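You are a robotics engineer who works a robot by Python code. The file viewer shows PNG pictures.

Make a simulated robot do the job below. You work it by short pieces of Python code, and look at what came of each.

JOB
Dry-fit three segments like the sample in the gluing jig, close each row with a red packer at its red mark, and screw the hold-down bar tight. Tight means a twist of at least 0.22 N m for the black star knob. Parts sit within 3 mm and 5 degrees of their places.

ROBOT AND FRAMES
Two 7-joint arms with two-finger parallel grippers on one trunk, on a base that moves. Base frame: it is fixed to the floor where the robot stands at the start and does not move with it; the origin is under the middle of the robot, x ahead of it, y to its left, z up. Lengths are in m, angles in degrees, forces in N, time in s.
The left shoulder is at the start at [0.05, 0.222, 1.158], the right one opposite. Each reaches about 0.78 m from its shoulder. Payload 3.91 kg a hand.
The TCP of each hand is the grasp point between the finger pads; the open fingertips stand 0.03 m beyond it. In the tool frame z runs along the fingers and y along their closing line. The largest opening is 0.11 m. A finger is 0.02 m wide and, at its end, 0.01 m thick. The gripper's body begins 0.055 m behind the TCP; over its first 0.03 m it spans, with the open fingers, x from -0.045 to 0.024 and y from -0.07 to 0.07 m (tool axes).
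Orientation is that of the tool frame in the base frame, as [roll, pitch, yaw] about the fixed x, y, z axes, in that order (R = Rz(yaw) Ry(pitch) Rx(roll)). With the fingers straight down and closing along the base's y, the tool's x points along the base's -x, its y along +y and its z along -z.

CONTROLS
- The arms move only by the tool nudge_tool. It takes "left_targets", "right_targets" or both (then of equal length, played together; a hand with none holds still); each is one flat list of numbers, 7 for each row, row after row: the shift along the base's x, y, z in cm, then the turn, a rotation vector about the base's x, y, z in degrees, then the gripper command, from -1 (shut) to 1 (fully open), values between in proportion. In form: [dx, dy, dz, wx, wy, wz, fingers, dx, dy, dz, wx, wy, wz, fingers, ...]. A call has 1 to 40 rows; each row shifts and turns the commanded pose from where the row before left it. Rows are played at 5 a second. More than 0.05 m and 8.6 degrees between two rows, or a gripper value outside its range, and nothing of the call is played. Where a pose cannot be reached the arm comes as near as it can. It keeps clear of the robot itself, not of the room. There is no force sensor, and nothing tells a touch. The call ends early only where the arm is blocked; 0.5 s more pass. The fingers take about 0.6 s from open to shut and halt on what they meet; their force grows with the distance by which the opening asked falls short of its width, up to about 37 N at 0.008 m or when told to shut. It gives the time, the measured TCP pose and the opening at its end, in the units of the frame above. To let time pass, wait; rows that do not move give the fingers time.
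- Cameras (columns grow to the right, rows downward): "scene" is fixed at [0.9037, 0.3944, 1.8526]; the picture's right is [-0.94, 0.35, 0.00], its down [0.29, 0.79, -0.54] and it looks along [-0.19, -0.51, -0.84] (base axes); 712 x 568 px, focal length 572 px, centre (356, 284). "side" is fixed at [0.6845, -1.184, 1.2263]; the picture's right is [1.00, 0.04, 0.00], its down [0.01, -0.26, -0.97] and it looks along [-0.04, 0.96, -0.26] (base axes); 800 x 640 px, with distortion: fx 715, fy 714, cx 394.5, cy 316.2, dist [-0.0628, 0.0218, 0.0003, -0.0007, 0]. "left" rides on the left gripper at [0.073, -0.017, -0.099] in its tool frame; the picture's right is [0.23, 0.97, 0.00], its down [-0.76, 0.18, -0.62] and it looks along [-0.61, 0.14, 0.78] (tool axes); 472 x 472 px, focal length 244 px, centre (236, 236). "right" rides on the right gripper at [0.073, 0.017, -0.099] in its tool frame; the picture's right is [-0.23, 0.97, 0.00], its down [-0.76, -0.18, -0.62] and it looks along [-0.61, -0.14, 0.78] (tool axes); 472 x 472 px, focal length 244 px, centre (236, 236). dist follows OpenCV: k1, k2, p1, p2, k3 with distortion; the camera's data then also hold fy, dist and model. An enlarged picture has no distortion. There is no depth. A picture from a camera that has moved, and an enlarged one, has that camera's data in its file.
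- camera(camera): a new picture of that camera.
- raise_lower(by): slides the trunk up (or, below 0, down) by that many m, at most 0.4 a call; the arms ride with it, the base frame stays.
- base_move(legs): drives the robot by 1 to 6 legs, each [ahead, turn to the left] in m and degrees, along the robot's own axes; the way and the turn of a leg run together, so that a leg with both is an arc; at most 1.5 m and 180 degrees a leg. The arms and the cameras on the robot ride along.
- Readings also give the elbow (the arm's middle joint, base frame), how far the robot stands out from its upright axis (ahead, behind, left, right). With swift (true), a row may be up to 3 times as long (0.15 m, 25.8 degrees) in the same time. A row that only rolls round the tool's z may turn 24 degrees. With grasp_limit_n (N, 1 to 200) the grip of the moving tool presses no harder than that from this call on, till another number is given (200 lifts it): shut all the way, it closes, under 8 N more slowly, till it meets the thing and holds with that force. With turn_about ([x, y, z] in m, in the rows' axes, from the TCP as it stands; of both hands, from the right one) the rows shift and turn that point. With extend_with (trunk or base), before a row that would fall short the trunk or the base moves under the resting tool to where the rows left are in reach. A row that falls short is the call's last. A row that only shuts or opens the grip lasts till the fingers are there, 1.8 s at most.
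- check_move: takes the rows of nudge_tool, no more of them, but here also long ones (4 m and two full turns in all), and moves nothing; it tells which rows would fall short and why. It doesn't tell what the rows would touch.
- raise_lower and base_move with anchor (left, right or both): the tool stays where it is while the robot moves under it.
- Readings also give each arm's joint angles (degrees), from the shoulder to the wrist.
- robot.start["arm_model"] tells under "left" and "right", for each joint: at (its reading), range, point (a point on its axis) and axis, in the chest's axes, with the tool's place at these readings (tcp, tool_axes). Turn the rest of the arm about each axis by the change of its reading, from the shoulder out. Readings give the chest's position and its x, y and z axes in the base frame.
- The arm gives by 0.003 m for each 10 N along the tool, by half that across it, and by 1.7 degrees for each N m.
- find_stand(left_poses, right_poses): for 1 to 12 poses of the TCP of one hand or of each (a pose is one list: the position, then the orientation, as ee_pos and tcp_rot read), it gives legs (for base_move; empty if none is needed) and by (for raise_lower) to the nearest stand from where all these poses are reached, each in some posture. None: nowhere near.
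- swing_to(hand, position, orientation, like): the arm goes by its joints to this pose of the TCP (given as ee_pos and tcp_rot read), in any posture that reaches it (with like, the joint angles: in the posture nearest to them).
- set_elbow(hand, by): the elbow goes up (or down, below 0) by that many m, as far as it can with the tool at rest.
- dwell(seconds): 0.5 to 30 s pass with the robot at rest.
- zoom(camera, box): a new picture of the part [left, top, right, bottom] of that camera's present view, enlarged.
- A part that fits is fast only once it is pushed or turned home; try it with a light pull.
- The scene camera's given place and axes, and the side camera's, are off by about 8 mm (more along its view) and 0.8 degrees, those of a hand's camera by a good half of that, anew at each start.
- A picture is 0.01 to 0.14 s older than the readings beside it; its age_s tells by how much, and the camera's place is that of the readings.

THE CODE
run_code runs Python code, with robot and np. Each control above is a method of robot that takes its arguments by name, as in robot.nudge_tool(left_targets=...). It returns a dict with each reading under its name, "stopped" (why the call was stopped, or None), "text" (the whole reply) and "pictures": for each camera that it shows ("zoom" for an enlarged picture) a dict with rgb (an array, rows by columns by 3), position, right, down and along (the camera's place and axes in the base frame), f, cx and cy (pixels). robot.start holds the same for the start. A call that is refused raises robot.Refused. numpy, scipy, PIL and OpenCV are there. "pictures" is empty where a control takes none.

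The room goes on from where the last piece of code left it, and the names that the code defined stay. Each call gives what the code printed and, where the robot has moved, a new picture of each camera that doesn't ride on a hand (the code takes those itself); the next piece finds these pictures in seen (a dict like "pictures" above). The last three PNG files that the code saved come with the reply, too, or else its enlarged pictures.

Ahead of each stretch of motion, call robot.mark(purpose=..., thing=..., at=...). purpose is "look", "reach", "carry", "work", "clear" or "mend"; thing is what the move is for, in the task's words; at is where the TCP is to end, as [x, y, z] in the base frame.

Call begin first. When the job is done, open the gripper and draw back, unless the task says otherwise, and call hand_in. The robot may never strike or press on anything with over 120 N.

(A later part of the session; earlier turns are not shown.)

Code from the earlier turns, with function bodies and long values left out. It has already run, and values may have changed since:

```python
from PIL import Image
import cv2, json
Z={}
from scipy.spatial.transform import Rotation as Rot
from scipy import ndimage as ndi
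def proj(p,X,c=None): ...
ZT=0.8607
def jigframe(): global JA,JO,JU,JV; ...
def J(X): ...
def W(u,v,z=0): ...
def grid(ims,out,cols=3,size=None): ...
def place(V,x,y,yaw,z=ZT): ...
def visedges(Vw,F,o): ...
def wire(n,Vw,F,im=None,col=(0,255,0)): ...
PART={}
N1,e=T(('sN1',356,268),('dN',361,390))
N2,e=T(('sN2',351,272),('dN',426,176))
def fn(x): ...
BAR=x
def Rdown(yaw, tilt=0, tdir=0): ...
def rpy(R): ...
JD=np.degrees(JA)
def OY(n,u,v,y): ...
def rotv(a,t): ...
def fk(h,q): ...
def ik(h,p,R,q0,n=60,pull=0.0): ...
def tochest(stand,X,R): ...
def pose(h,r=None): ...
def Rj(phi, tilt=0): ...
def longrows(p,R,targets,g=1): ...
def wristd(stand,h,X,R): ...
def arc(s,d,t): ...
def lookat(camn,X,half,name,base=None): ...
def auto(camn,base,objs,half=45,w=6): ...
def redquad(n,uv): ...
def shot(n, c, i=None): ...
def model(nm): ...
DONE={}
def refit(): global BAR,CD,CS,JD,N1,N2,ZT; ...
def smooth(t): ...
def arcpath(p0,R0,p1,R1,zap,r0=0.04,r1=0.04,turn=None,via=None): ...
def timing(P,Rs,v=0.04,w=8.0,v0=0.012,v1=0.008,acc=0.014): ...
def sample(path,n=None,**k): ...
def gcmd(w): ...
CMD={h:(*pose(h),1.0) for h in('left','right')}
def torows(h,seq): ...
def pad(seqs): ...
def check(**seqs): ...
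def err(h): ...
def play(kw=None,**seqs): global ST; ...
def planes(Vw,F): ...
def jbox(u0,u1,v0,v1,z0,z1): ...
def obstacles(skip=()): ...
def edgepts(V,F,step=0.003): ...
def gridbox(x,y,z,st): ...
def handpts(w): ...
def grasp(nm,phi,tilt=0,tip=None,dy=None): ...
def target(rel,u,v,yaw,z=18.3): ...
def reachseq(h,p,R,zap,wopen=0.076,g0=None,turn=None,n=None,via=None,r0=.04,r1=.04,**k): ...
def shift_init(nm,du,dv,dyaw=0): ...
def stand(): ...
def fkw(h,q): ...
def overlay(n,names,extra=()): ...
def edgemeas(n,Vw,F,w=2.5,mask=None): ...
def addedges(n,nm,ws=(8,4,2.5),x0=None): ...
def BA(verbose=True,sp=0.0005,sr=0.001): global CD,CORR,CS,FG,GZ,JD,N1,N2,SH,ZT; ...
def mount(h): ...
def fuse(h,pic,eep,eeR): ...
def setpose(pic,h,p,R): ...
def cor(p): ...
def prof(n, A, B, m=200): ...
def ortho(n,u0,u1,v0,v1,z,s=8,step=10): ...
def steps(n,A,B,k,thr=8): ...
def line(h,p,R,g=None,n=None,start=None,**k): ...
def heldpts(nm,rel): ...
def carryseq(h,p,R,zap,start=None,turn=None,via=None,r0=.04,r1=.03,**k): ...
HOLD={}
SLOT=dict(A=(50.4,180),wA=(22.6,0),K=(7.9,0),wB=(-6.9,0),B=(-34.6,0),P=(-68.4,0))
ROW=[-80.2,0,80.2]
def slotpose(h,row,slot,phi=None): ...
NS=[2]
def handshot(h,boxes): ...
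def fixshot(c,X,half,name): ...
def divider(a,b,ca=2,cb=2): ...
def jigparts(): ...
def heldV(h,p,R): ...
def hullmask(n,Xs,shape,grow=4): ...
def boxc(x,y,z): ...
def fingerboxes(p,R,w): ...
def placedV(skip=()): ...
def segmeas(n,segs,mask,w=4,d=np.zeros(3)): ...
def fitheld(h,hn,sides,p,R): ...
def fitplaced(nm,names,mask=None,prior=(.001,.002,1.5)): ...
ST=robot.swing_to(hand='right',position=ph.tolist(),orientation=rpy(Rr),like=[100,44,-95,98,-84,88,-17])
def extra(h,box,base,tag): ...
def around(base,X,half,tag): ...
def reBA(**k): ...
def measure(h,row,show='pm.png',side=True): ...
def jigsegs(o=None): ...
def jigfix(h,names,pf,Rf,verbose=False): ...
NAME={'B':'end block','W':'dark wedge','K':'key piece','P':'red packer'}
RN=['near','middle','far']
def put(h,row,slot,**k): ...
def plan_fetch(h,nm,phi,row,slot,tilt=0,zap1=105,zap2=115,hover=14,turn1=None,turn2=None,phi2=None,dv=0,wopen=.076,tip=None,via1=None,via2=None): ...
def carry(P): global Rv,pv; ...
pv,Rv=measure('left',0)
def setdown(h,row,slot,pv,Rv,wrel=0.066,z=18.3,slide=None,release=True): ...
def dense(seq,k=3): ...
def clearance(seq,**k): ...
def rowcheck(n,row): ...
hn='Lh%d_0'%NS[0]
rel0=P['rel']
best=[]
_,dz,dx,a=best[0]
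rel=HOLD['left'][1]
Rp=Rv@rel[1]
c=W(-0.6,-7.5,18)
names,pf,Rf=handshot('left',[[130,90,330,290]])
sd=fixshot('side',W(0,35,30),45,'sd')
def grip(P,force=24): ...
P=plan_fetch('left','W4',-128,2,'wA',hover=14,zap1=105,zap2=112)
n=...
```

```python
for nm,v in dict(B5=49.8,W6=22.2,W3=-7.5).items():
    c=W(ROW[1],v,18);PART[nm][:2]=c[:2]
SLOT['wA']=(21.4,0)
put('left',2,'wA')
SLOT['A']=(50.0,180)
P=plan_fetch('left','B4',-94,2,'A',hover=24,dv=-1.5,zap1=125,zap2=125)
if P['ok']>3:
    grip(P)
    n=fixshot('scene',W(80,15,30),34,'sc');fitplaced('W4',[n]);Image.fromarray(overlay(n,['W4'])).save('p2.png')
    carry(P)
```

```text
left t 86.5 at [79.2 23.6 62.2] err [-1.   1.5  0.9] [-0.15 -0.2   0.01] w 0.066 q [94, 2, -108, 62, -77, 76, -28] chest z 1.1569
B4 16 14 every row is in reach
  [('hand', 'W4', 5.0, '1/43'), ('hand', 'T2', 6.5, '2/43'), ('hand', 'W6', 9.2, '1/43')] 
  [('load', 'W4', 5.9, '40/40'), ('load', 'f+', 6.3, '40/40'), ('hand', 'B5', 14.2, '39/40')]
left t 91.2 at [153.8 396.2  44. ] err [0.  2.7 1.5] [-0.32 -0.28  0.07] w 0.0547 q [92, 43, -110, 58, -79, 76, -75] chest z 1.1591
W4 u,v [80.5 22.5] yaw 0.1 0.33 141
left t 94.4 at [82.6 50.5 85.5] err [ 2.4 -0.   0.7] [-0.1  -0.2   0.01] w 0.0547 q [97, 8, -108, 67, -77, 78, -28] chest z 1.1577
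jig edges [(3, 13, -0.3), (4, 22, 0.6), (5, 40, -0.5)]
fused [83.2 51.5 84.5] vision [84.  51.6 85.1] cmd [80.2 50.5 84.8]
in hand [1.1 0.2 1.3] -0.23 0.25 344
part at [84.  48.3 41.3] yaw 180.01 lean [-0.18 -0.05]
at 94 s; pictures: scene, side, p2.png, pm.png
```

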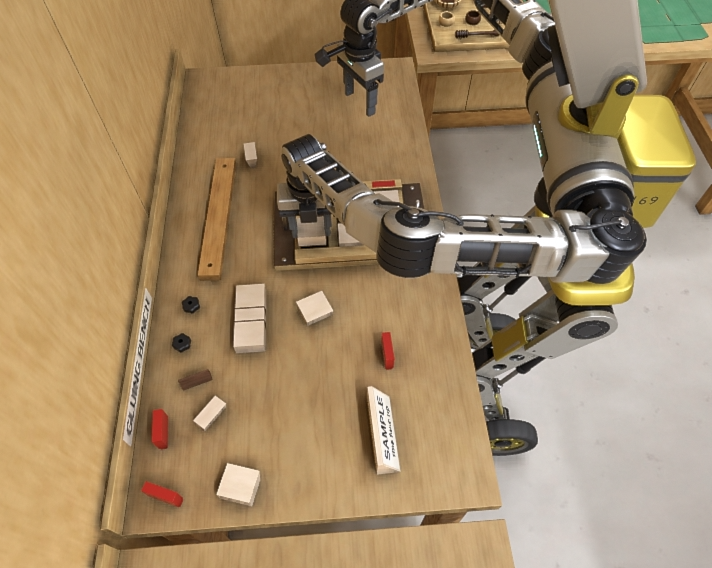

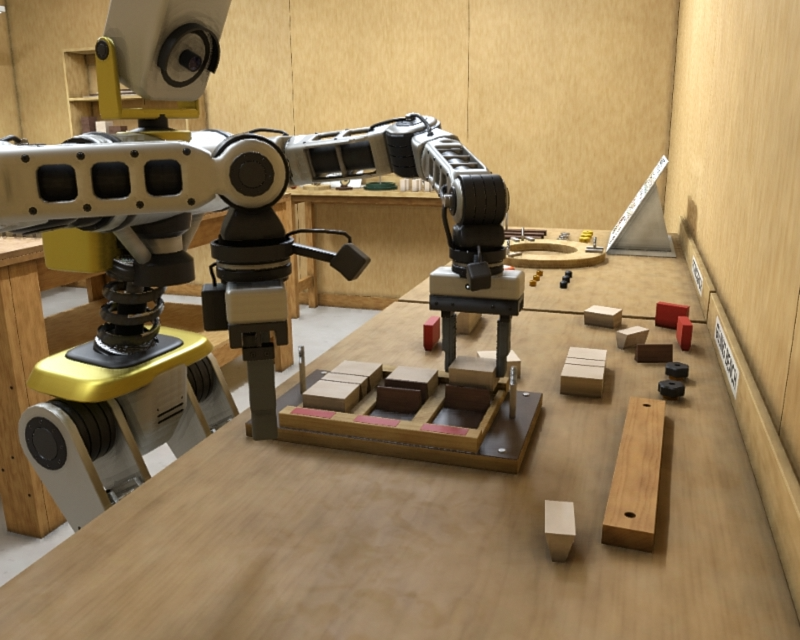

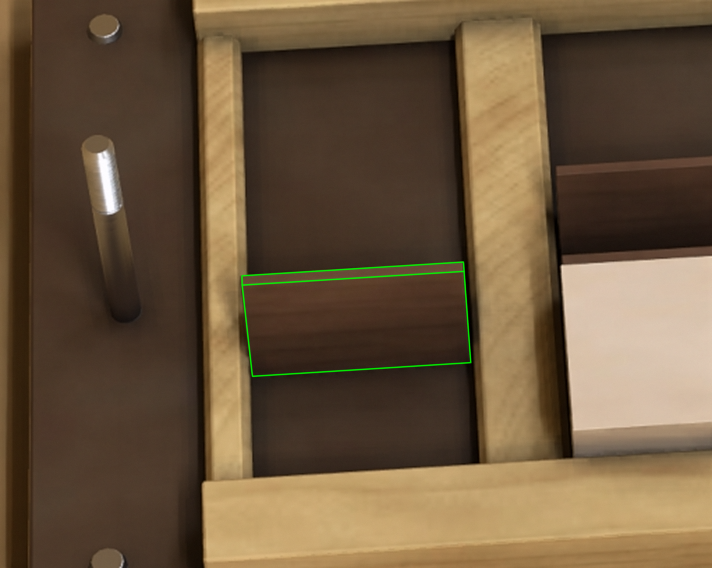

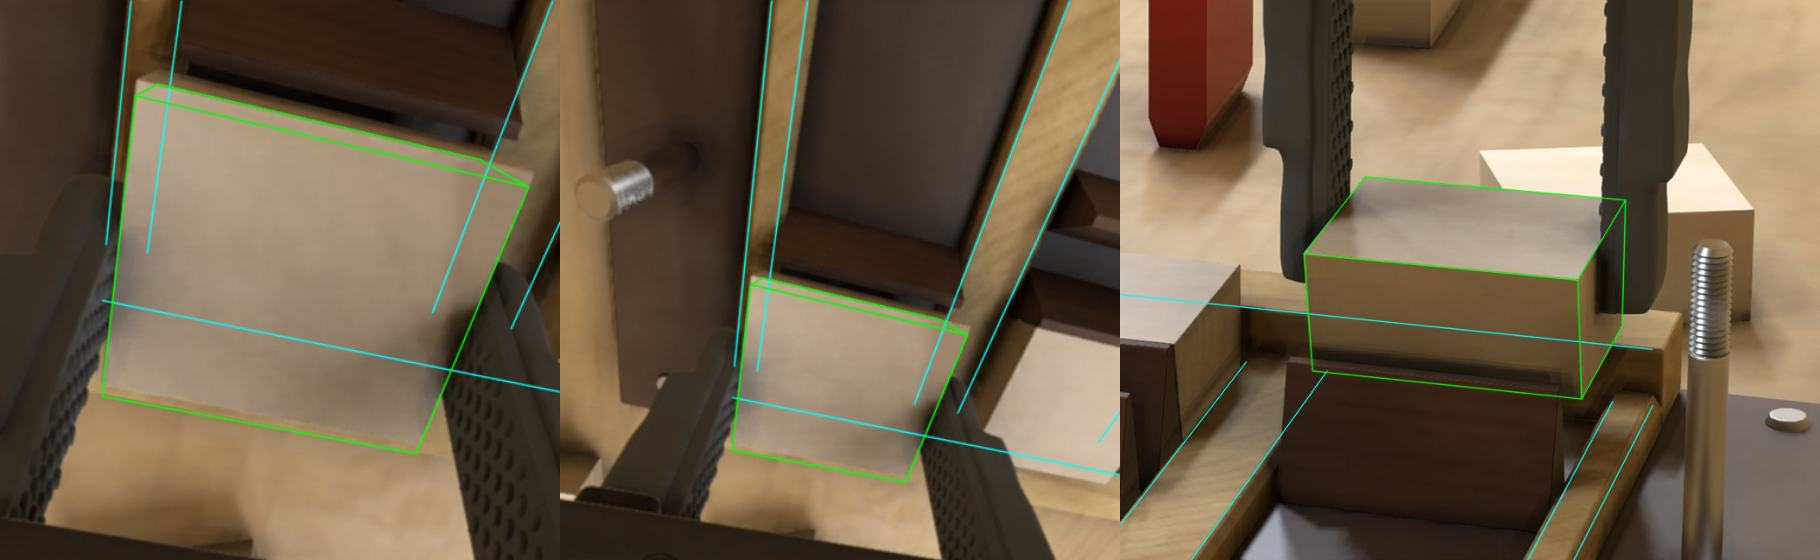

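```python
_fh=fitheld
def edgescore(n,Vw,F):
    p=cor(n);im=np.sqrt(Z[n]['rgb'].astype(float))*16;uv=proj(p,Vw)-.5;tot=0
    for a,b in visedges(Vw,F,p['position']):
        L=np.linalg.norm(uv[b]-uv[a])
        if L<20: continue
        t=(uv[b]-uv[a])/L;nn=np.array([-t[1],t[0]]);P=uv[a]+np.linspace(.1,.9,25)[:,None]*(uv[b]-uv[a])
        f=lambda Q:np.stack([ndi.map_coordinates(im[...,c],[Q[:,1],Q[:,0]],order=1,mode='nearest') for c in range(3)],-1)
        tot+=L*np.minimum(np.linalg.norm(f(P+1.5*nn)-f(P-1.5*nn),axis=1),25).mean()
    return tot
def fitheld(h,hn,sides,p,R):
    nm,rel0=HOLD[h];V,F=model(nm);c=[]
    for dx in np.arange(-4,4.1,.5):
        for dz in np.arange(-3,6.1,1):
            X=(V@rel0[1].T+rel0[0]+np.array([dx,0,dz])/1000)@R.T+p;c.append((sum(edgescore(n,X,F) for n in[hn]+sides),dx,dz))
    c.sort(reverse=True);res=[]
    import io,contextlib
    for _,dx,dz in c[:4]:
        HOLD[h]=(nm,(rel0[0]+np.array([dx,0,dz])/1000,rel0[1]))
        with contextlib.redirect_stdout(io.StringIO()): r=_fh(h,hn,sides,p,R)
        X=(V@r[1].T+r[0])@R.T+p;res.append((sum(edgescore(n,X,F) for n in[hn]+sides),r))
    r=max(res,key=lambda t:t[0])[1];HOLD[h]=(nm,rel0)
    print('in hand',((r[0]-rel0[0])*1000).round(1),np.degrees(Rot.from_matrix(r[1]@rel0[1].T).as_rotvec()[1]).round(2),[int(t[0]) for t in res]);return r
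_js=jigsegs
def jigsegs(o=None):
    S=_js(o)
    if o is not None:
        for nm,x in PART.items():
            if len(x)>3 and nm[0]=='W' and nm in MEAS:
                V=place(model(nm)[0],*x[:3],x[3]+.0002);a,b=(2,6) if (V[2]-V[3])@(o-V[2])<0 else(3,7);S.append((V[a],V[b]))
    return S
MEAS={'W4'}
HOLD['left']=('B4',P['rel']);pv,Rv=measure('left',2)
```

```text
jig edges [(3, 13, -0.3), (4, 20, 0.5), (5, 40, -0.5)]
fused [83.2 51.5 84.5] vision [84.  51.6 85.1] cmd [80.2 50.5 84.8]
in hand [ 3.8 -0.2  0.4] -0.05 [59948, 59949, 59963, 49545]
part at [84.3 45.7 42.2] yaw 180.01 lean [-0.18  0.13]
at 94 s; pictures: pm.png
```

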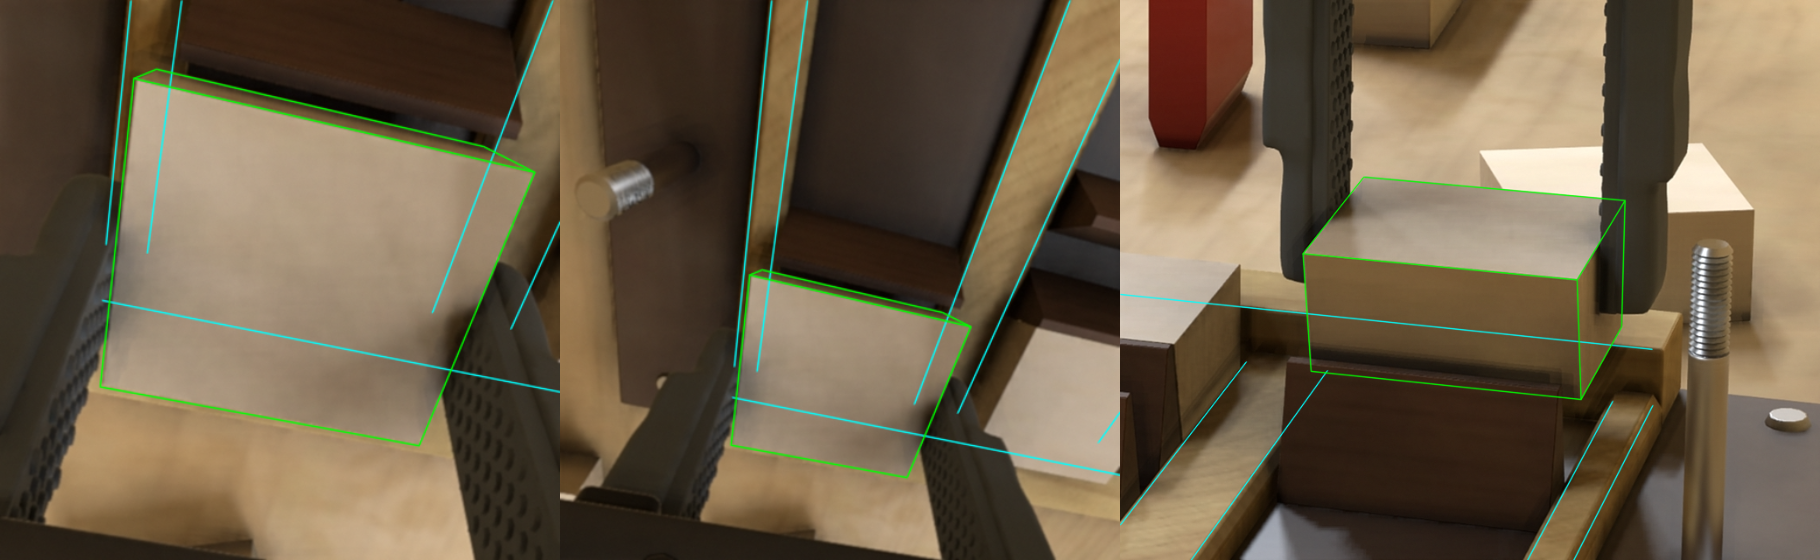

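```python
Image.fromarray(cv2.resize(overlay('Lh%d_0'%NS[0],['W4']),(700,700))).save('p3.png')
BIAS={'left':np.zeros(3),'right':np.zeros(3)}
def sync(h,pv):
    BIAS[h]=BIAS[h]+(pv-CMD[h][0]);CMD[h]=(pv,*CMD[h][1:])
def unsync(h,keep=0.3):
    CMD[h]=(CMD[h][0]-BIAS[h]*(1-keep),*CMD[h][1:]);BIAS[h]=np.zeros(3)
def put(h,row,slot,**k):
    nm=HOLD[h][0];sync(h,pv);s=setdown(h,row,slot,pv,Rv,**k)
    robot.mark(purpose='carry',thing='%s into the %s row of the jig'%(NAME[nm[0]],RN[row]),at=s[-1][0].tolist());play(**{h:s});HOLD[h]=None;unsync(h)
sync('left',pv);pt,Rt=slotpose('left',2,'A')
play(left=line('left',pt+[0,0,.0185]-JV*.001,Rt));pv,Rv=measure('left',2)
```

```text
left t 94.9 at [78.5 54.  79.5] err [-1.5 -0.8 -0.2] [-0.05 -0.2   0.01] w 0.0547 q [97, 8, -108, 69, -77, 77, -27] chest z 1.1577
jig edges [(3, 13, -0.5), (4, 18, 0.4), (5, 38, -0.2)]
fused [78.7 54.5 79.4] vision [79.9 54.7 80.5] cmd [80.  54.8 79.7]
in hand [-0.6  0.3  1.5] -0.09 [60123, 60120, 60123, 60123]
part at [79.9 49.4 36.1] yaw 179.99 lean [-0.17  0.04]
at 95 s; pictures: scene, side, p3.png, pm.png
```

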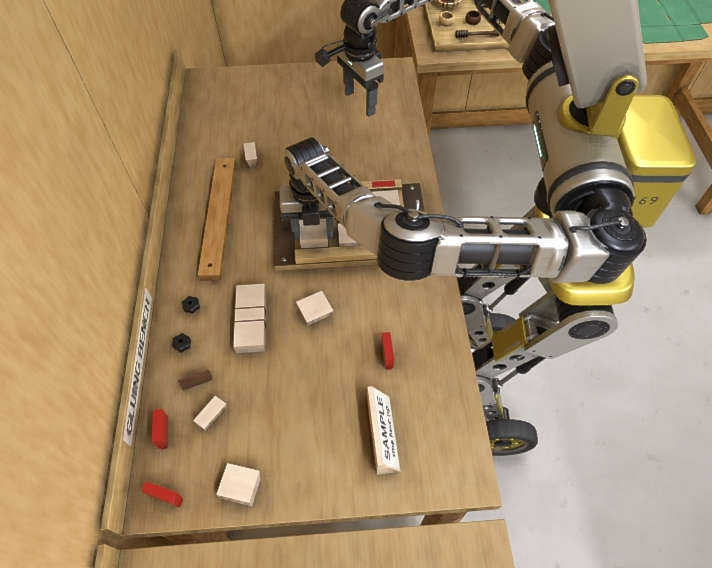

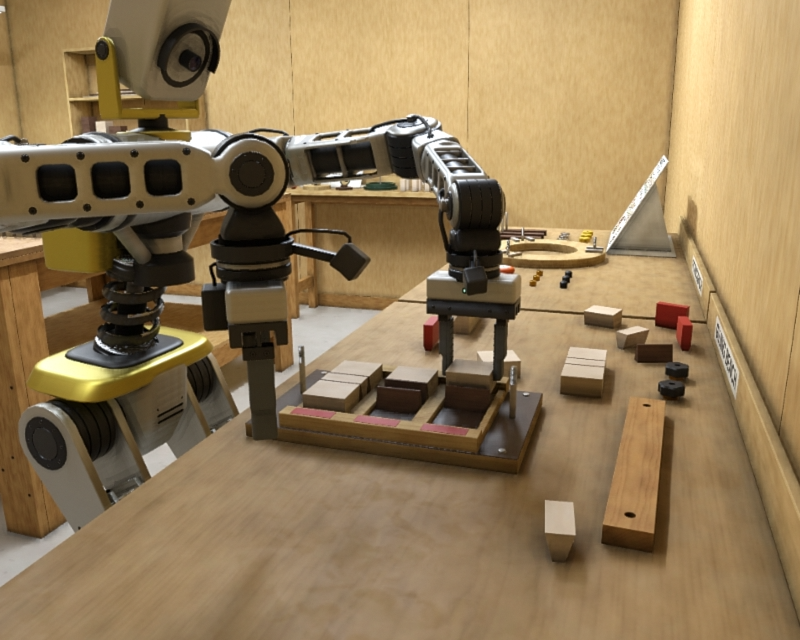

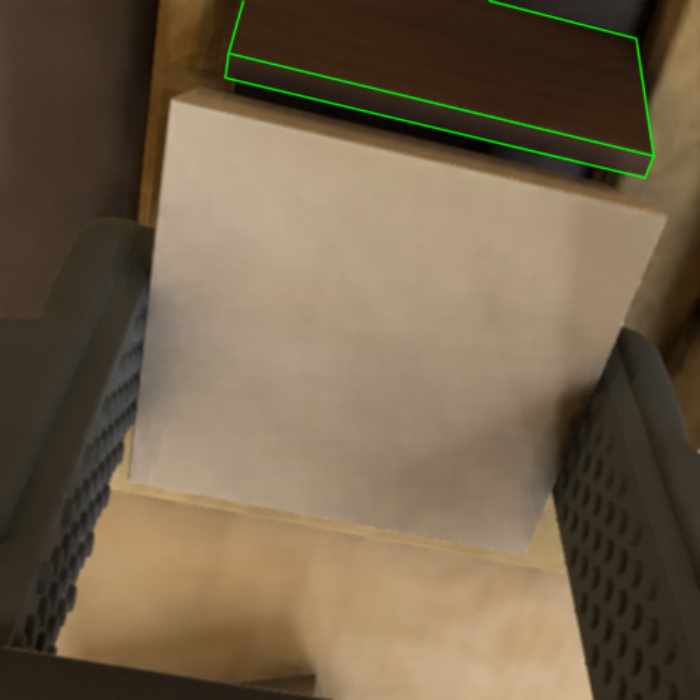

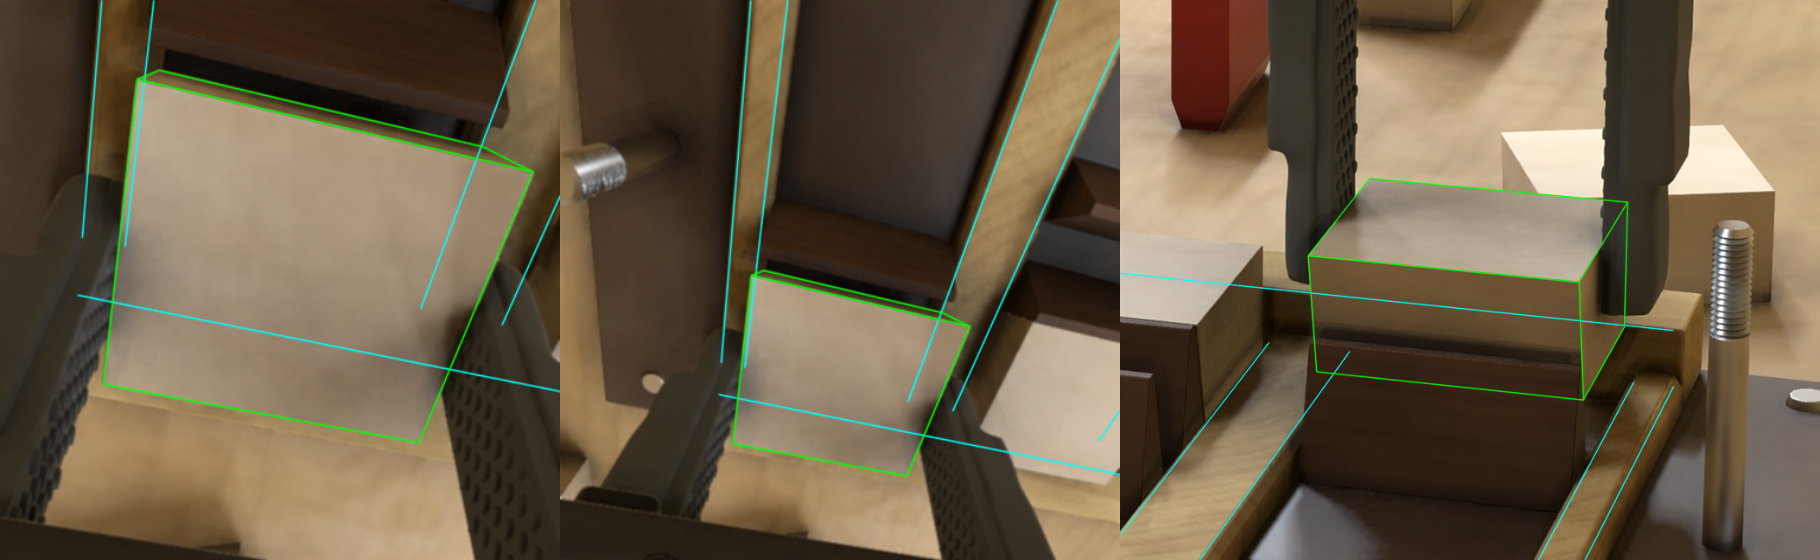

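```python
SLOT['A']=(49.8,180)
put('left',2,'A')
p5,R5,_=grasp('W5',-72);hd=np.radians(ST['robot x, y, heading'][2]);D=0.141;dB=D*np.array([np.cos(hd),np.sin(hd),0])
ph=p5-dB;ph[2]=ZT+.115
s=reachseq('left',ph,R5,118,r0=.035,r1=0.0);print(len(s),check(left=s),clearance(s))
robot.mark(purpose='reach',thing='dark wedge at the back of the bench',at=p5.tolist())
play(left=s)
n=fixshot('scene',W(40,15,30),52,'sc');Image.fromarray(Z[n]['rgb']).save('p2.png');rowcheck(n,2)
print(J([*ST['robot x, y, heading'][:2],0]),ST['robot x, y, heading'][2]-JD,ST['stands out'])
```

```text
left t 96.2 at [79.  55.3 62.6] err [-1.3  0.2 -0.1] [ 0.04 -0.2   0.01] w 0.066 q [95, 8, -109, 68, -78, 75, -27] chest z 1.1577
12 every row is in reach [('hand', 'B4', 3.0, '1/34'), ('hand', 'B5', 6.8, '1/34'), ('hand', 'f+', 13.0, '1/34'), ('hand', 'W4', 20.4, '1/34')]
left t 99.2 at [170.8 353.4 114.2] err [ 0.2  1.2 -0.8] [-0.19  0.25  0.09] w 0.0761 q [98, 37, -108, 54, -77, 84, -51] chest z 1.1596
row 2 v edges [[(23.8, 40)], [(23.8, 42)]]
   u edges [[(49.4, -47), (51.2, -39), (107.2, 57), (109.3, 18)], [(49.4, -49), (51.2, -36), (53.4, 15), (107.2, 62), (109.3, 16)], [(49.6, -40), (51.6, 106), (107.9, -107), (114.6, 27)]]
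[-431.8   80.1 -858.7] -4.993900787234473 [0.648, 0.293, 0.45, 0.551]
at 99 s; pictures: scene, side, p2.png
```

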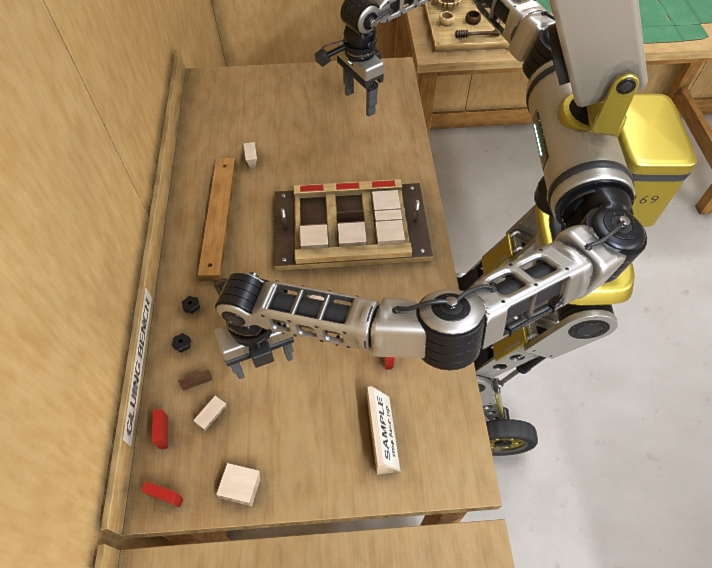

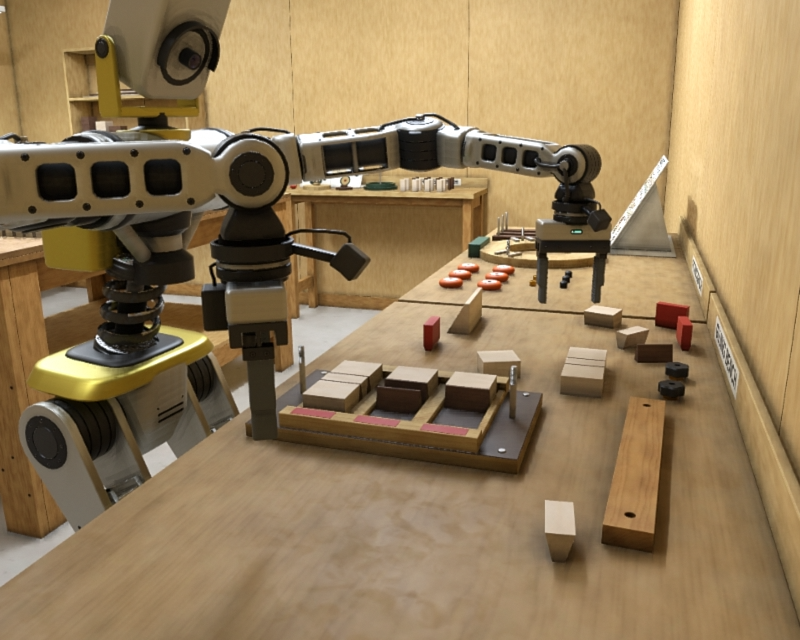

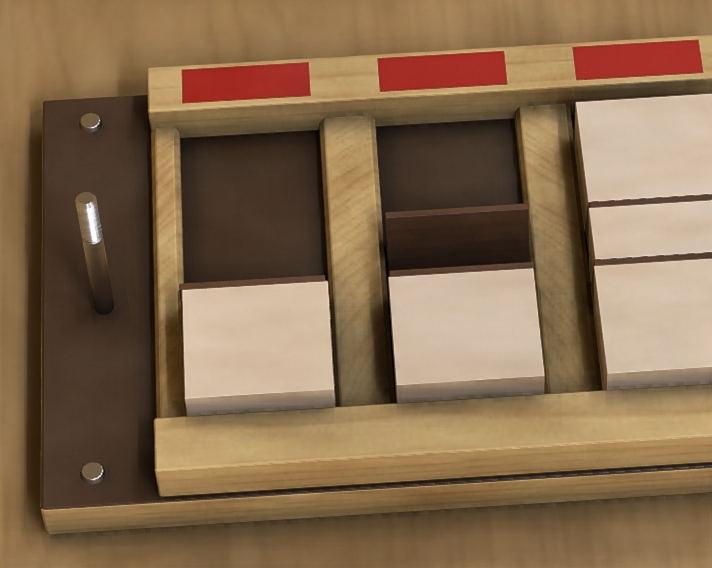

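```python
for nm,v in dict(B4=49.8,W4=22.2).items():
    c=W(ROW[2]-.3,v,18);PART[nm][:2]=c[:2]
def resync():
    for h in('left','right'):
        names,pf,Rf=handshot(h,[]);CMD[h]=(pf,Rf,CMD[h][2]);print(h,J(pf))
ST=robot.base_move(legs=[[0.141,0.0]]);print(ST['stopped'],ST['t'],J([*ST['robot x, y, heading'][:2],0]),ST['robot x, y, heading'][2]-JD,ST['chest position'])
resync()
nl='Lh%d'%(NS[0]-1);nr='Rh%d'%NS[0]
grid([overlay(nl,['W5','K3','P2','P3','B6']),overlay(nr,['K1'])],'p3.png',2)
```

```text
stopped in leg 1: the robot was blocked (the scanner: something stands in the base's way); the commanded pose is now the measured one 104.5 [-330.6   74.5 -858.7] -4.993900787234473 [0.3565, -0.1828, 1.1597]
left [276.4 344.8 114.2]
right [  63.4 -279.9  139. ]
at 104 s; pictures: scene, side, p3.png
```

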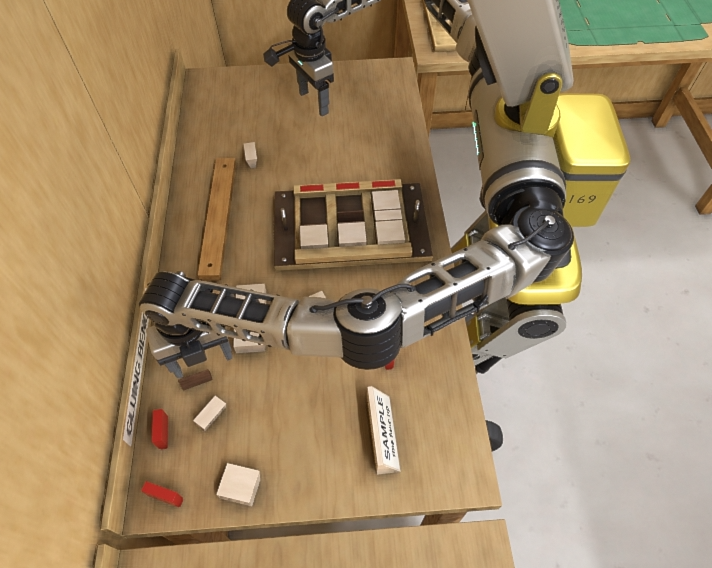

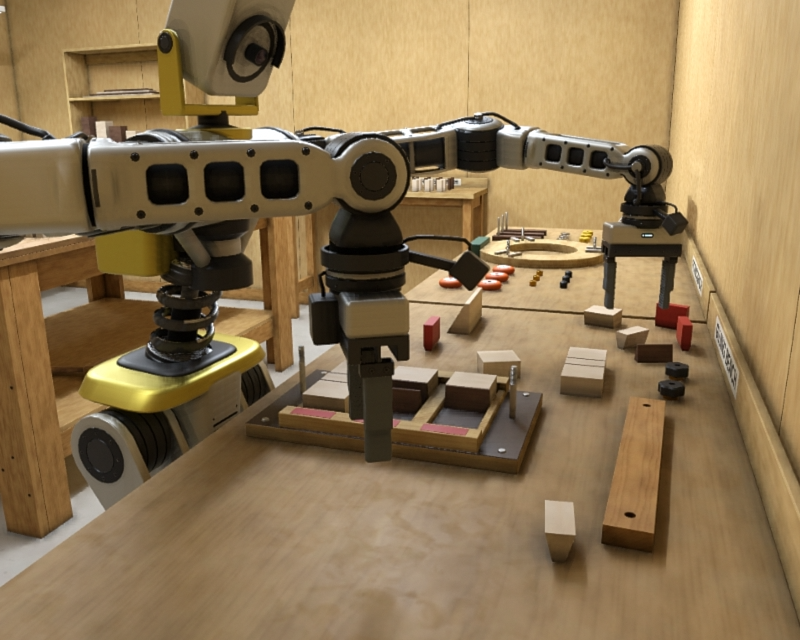

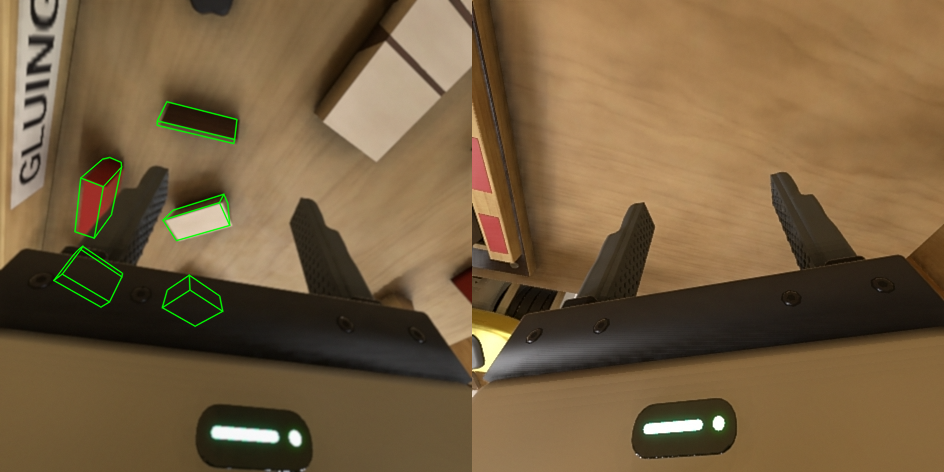

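```python
print(stand())
def fs(h,*ps):
    r=robot.find_stand(**{h+'_poses':[[*p,*rpy(R)] for p,R in ps]});return r['text'].replace('\n',' ')
print('N vertical',fs('left',(N1*[1,1,0]+[0,0,.9],Rj(-30)),(N2*[1,1,0]+[0,0,.9],Rj(-30))))
print('bar',fs('right',(np.r_[BAR[:2],.895],Rj(87))))
for nm,phi,ts in[('W5',-72,[0]),('K3',-39,[0]),('B6',73,[0]),('P2',5,[15,20,25]),('P3',-112,[-25,-30,-35,-40]),('P1',182,[0,10,15,20])]:
    for t in ts:
        p,R,_=grasp(nm,phi,t);print(nm,t,int(1000*wristd(stand(),'left',p,R)[0]),int(1000*wristd(stand(),'left',p+[0,0,.07],R)[0]),end=' | ')
    print()
c=np.r_[PART['P3'][:2],ZT+.036]
for t in(20,25,30): R=Rj(-22.5,t);print('P3 across',t,int(1000*wristd(stand(),'left',c-.03*R[:,2],R)[0]))
p,R,_=grasp('K1',7);print('K1',wristd(stand(),'right',p,R)[0])
```

```text
(np.float64(-327.9), np.float64(71.8), np.float64(-4.993900787234473), 1.1597)
N vertical legs: [[0.0, -45.0], [-0.1061, 0.0], [0.0, -15.0]] by: -0.2
bar legs: [[-0.075, 0.0], [0.0, 60.0]] by: -0.2
W5 0 576 572 | 
K3 0 552 549 | 
B6 0 546 542 | 
P2 15 582 580 | P2 20 565 561 | P2 25 548 544 | 
P3 -25 597 593 | P3 -30 587 582 | P3 -35 579 573 | P3 -40 572 564 | 
P1 0 217 213 | P1 10 255 251 | P1 15 274 269 | P1 20 294 287 | 
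P3 across 20 608
P3 across 25 598
P3 across 30 589
K1 0.5278290214311642
at 104 s; pictures: scene, side
```

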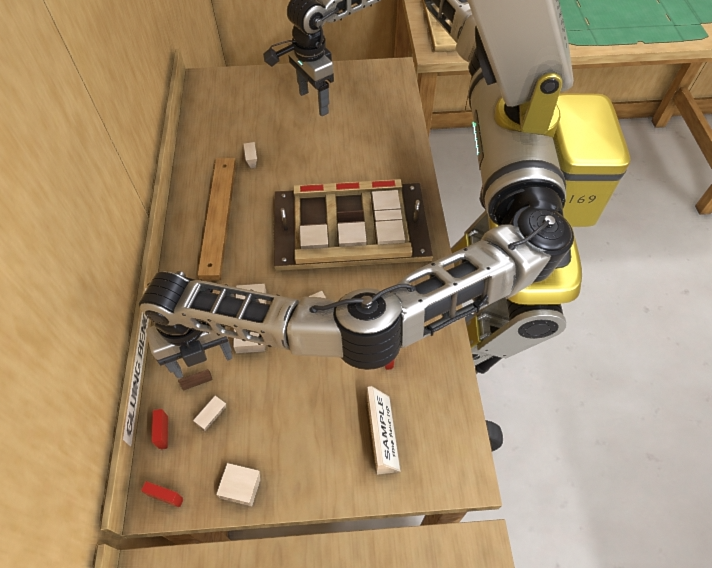

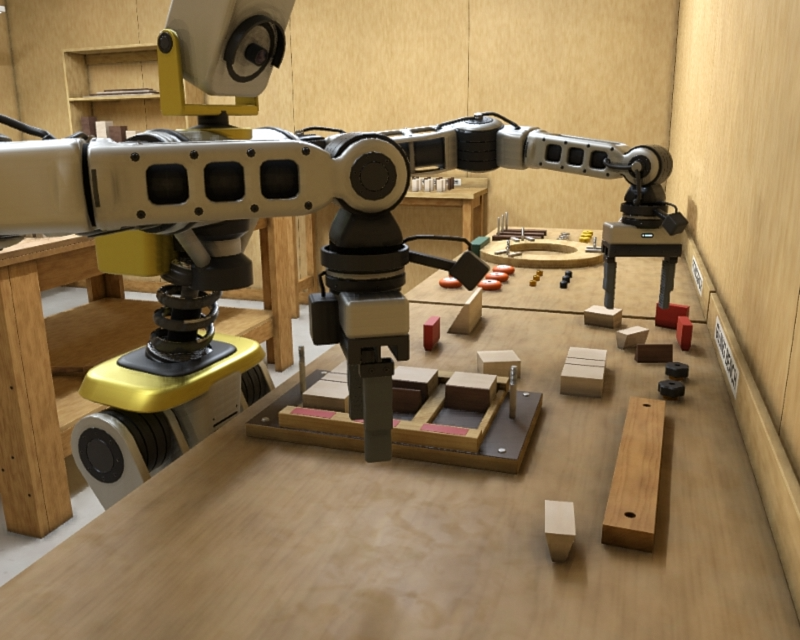

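```python
SLOT['K']=(7.3,0);SLOT['wB']=(-8.2,0)
PR=plan_fetch('right','K1',7,1,'K',hover=22,zap1=100,zap2=122)
PL=plan_fetch('left','W5',-72,2,'wB',hover=14,zap1=95,zap2=140)
print(check(left=PL['s1'],right=PR['s1']))
```

```text
K1 9 15 every row is in reach
  [('hand', 'K1', 9.9, '18/22'), ('hand', 'bar', 29.2, '22/22'), ('hand', 'plate', 66.4, '19/22')] 
  [('load', 'W3', 5.9, '43/43'), ('load', 'W6', 6.0, '43/43'), ('load', 'B5', 6.7, '43/43')]
W5 6 17 every row is in reach
  [('hand', 'W5', 10.0, '8/13'), ('hand', 'sample', 24.7, '10/13'), ('hand', 'K3', 31.6, '10/13')] 
  [('load', 'd2', 6.3, '49/49'), ('load', 'd3', 6.3, '49/49'), ('hand', 'T2', 11.8, '45/49')]
every row is in reach
at 104 s; pictures: scene, side
```

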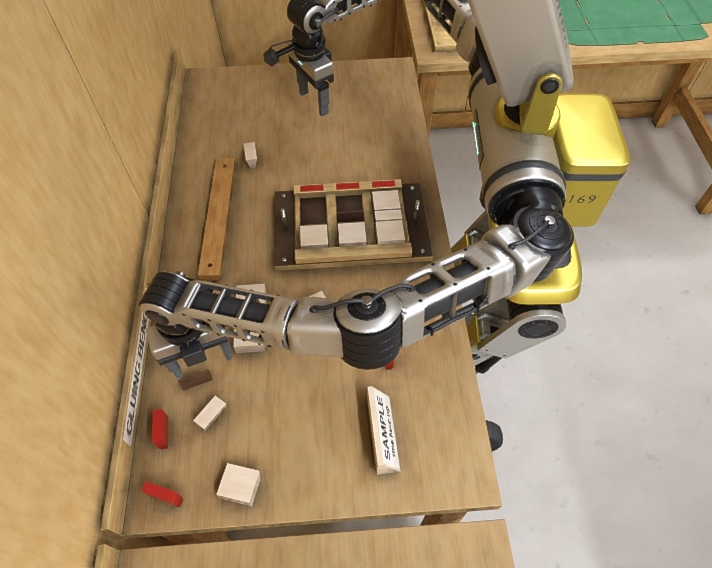

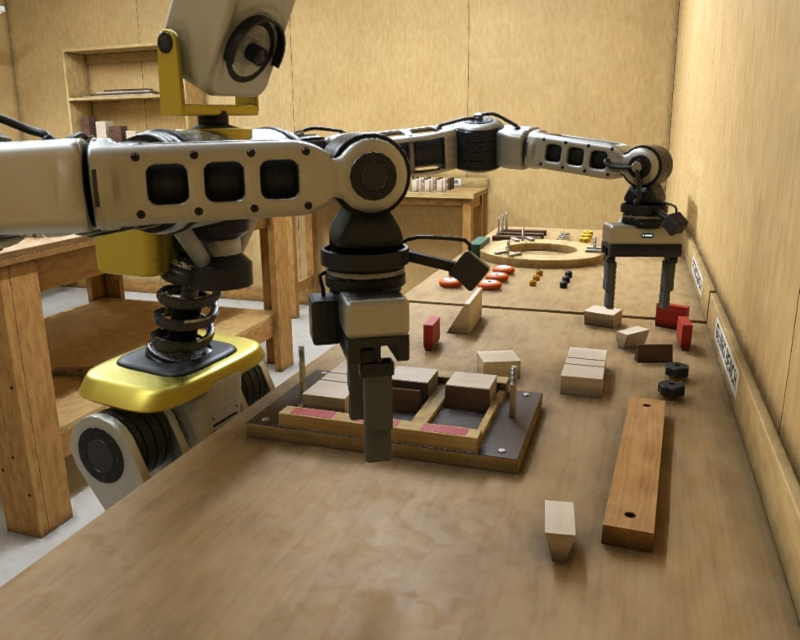

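```python
p,R,_=grasp('W5',-72);sl=reachseq('left',p,R,95,n=len(PR['s1'])-1,r0=.03,r1=.03)+[(p,R,-1)]*2
sr=PR['s1']+[PR['s1'][-1]]
robot.mark(purpose='reach',thing='key piece for the middle row and dark wedge for the far row',at=PR['s1'][-1][0].tolist())
play(dict(grasp_limit_n=24),left=sl,right=sr)
for Q in(PL,PR): DONE[Q['nm']]=1;HOLD[Q['h']]=(Q['nm'],Q['rel'])
assert 0.052<ST['left_gripper_width']<0.058 and 0.052<ST['right_gripper_width']<0.058
carry(PR)
```

```text
left t 107.7 at [311.8 340.3  41.8] err [ 0.7  0.4 -0.7] [0.19 0.06 0.09] w 0.0549 q [87, 24, -107, 29, -76, 79, -62] chest z 1.1597
right t 107.7 at [ 220.8 -224.3   50.9] err [-1.1  0.2  2.1] [0.07 0.21 0.12] w 0.0551 q [88, 32, -99, 60, -87, 80, 16] chest z 1.1597
right t 111.2 at [-0.5  5.8 89.5] err [-0.5 -1.5  0.4] [-0.2   0.2   0.01] w 0.0551 q [94, 24, -98, 118, -90, 83, -1] chest z 1.158
jig edges [(3, 11, 0.4), (6, 15, 0.1)]
fused [-1.2  5.7 89.8] vision [-0.   5.9 89.9] cmd [-0.   7.3 89.1]
in hand [-0.1 -0.3  0.4] 0.03 [46288, 46289, 38196, 46299]
part at [-0.6  5.8 40.7] yaw 180.09 lean [ 0.24 -0.  ]
at 111 s; pictures: scene, side, pm.png
```

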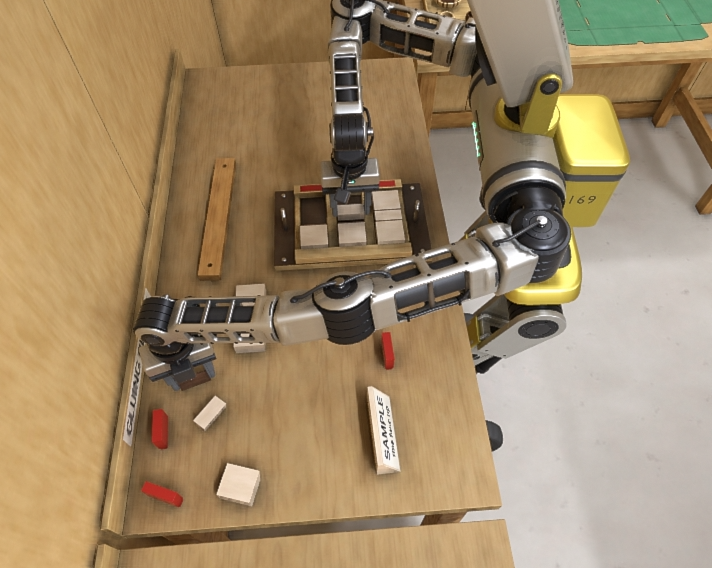

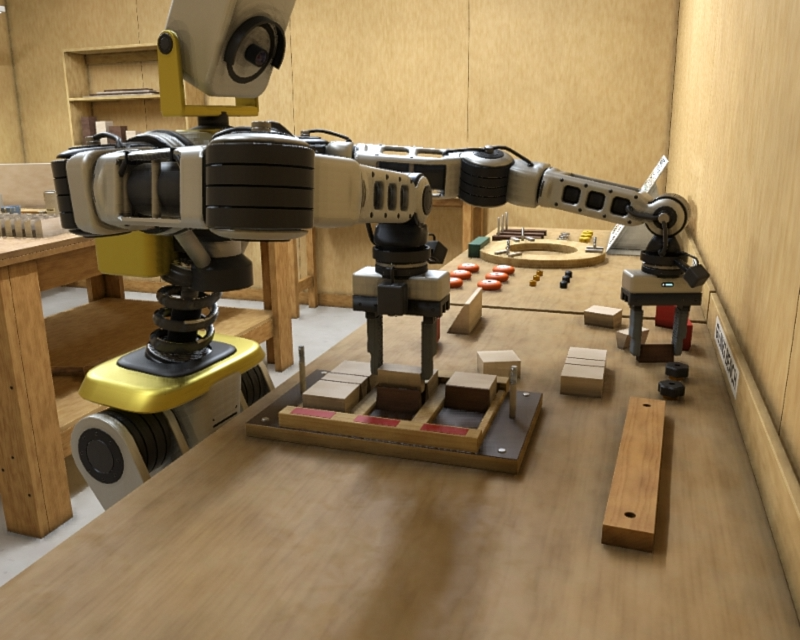

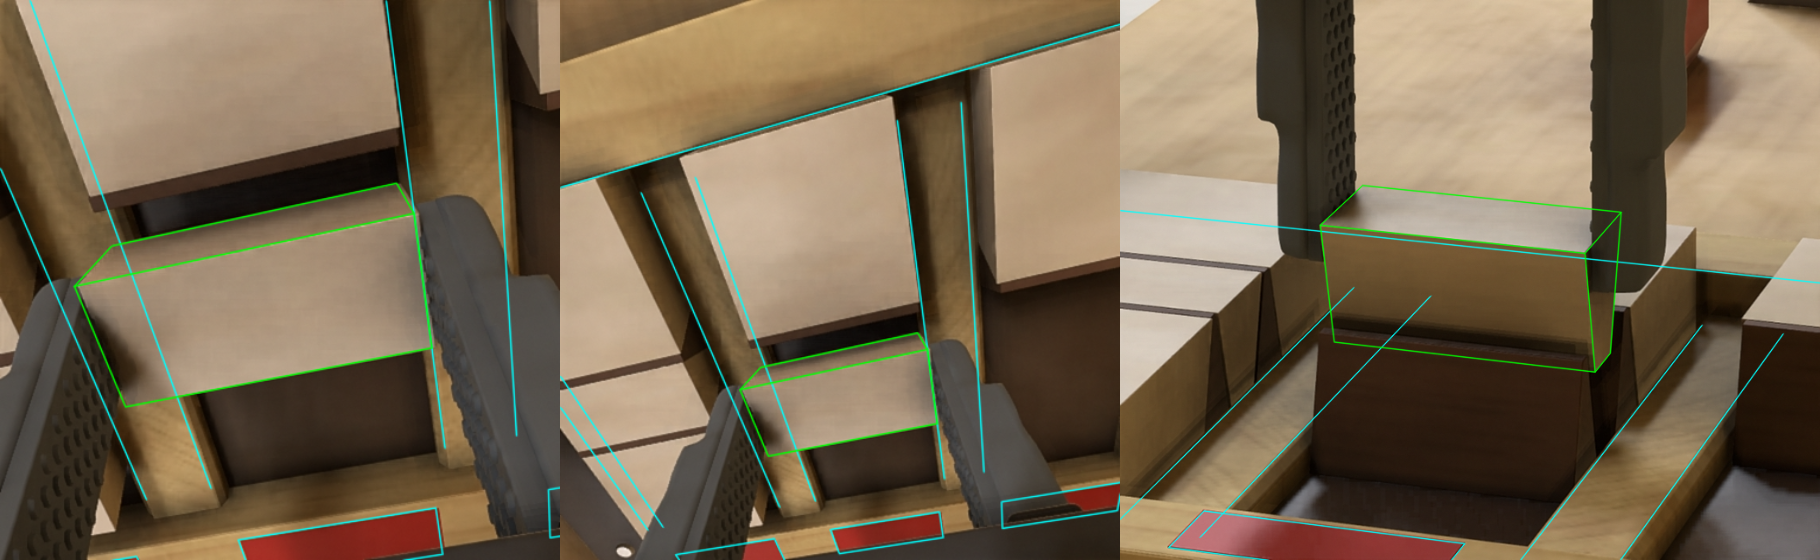

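```python
SLOT['K']=(6.8,0)
put('right',1,'K')
sr=reachseq('right',W(-50,-320,150),Rj(40),125,wopen=.076,r0=.035,r1=.0)
sl=PL['s2']
print(len(sr),len(sl),check(left=sl,right=sr));print(clearance(sr))
print([int(1000*np.linalg.norm(a[0]-b[0])) for a,b in zip(*pad(dict(l=sl,r=sr)).values())])
robot.mark(purpose='carry',thing='dark wedge to the far row of the jig',at=PL['pt'].tolist())
play(left=sl,right=sr);PART.pop('W5');pv,Rv=measure('left',2)
```

```text
right t 112.4 at [ 0.2  6.8 67.9] err [-0.1 -0.1  0.4] [-0.07 -0.2   0.11] w 0.066 q [92, 23, -100, 117, -93, 81, -1] chest z 1.158
12 17 every row is in reach
[('hand', 'W6', 9.1, '1/34'), ('hand', 'B5', 9.1, '1/34'), ('hand', 'W4', 9.1, '1/34'), ('hand', 'B4', 9.1, '1/34')]
[455, 464, 486, 485, 481, 477, 474, 472, 467, 455, 436, 409, 372, 341, 340, 343, 346]
left t 116.3 at [80.8 -8.2 74.5] err [ 0.6 -0.  -0.3] [0.2  0.   0.21] w 0.0549 q [98, 4, -107, 86, -80, 75, -5] chest z 1.159
right t 116.3 at [ -52.6 -318.8  150.5] err [-2.6  1.2  0.5] [ 0.06 -0.08 -0.19] w 0.0757 q [100, 90, -92, 127, -85, 97, -8] chest z 1.159
jig edges [(3, 23, 0.0), (4, 20, 0.8), (5, 27, -0.2), (15, 10, 0.5), (16, 6, 0.0), (17, 24, 0.5), (18, 4, 0.7)]
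fused [81.7 -8.3 74.6] vision [82.9 -8.9 73.7] cmd [80.2 -8.2 74.8]
in hand [ 0.2 -0.  -1.2] 0.47 [56815, 56822, 56810, 56814]
part at [82.9 -9.  32.5] yaw 180.26 lean [-0.    0.34]
at 116 s; pictures: scene, side, pm.png
```

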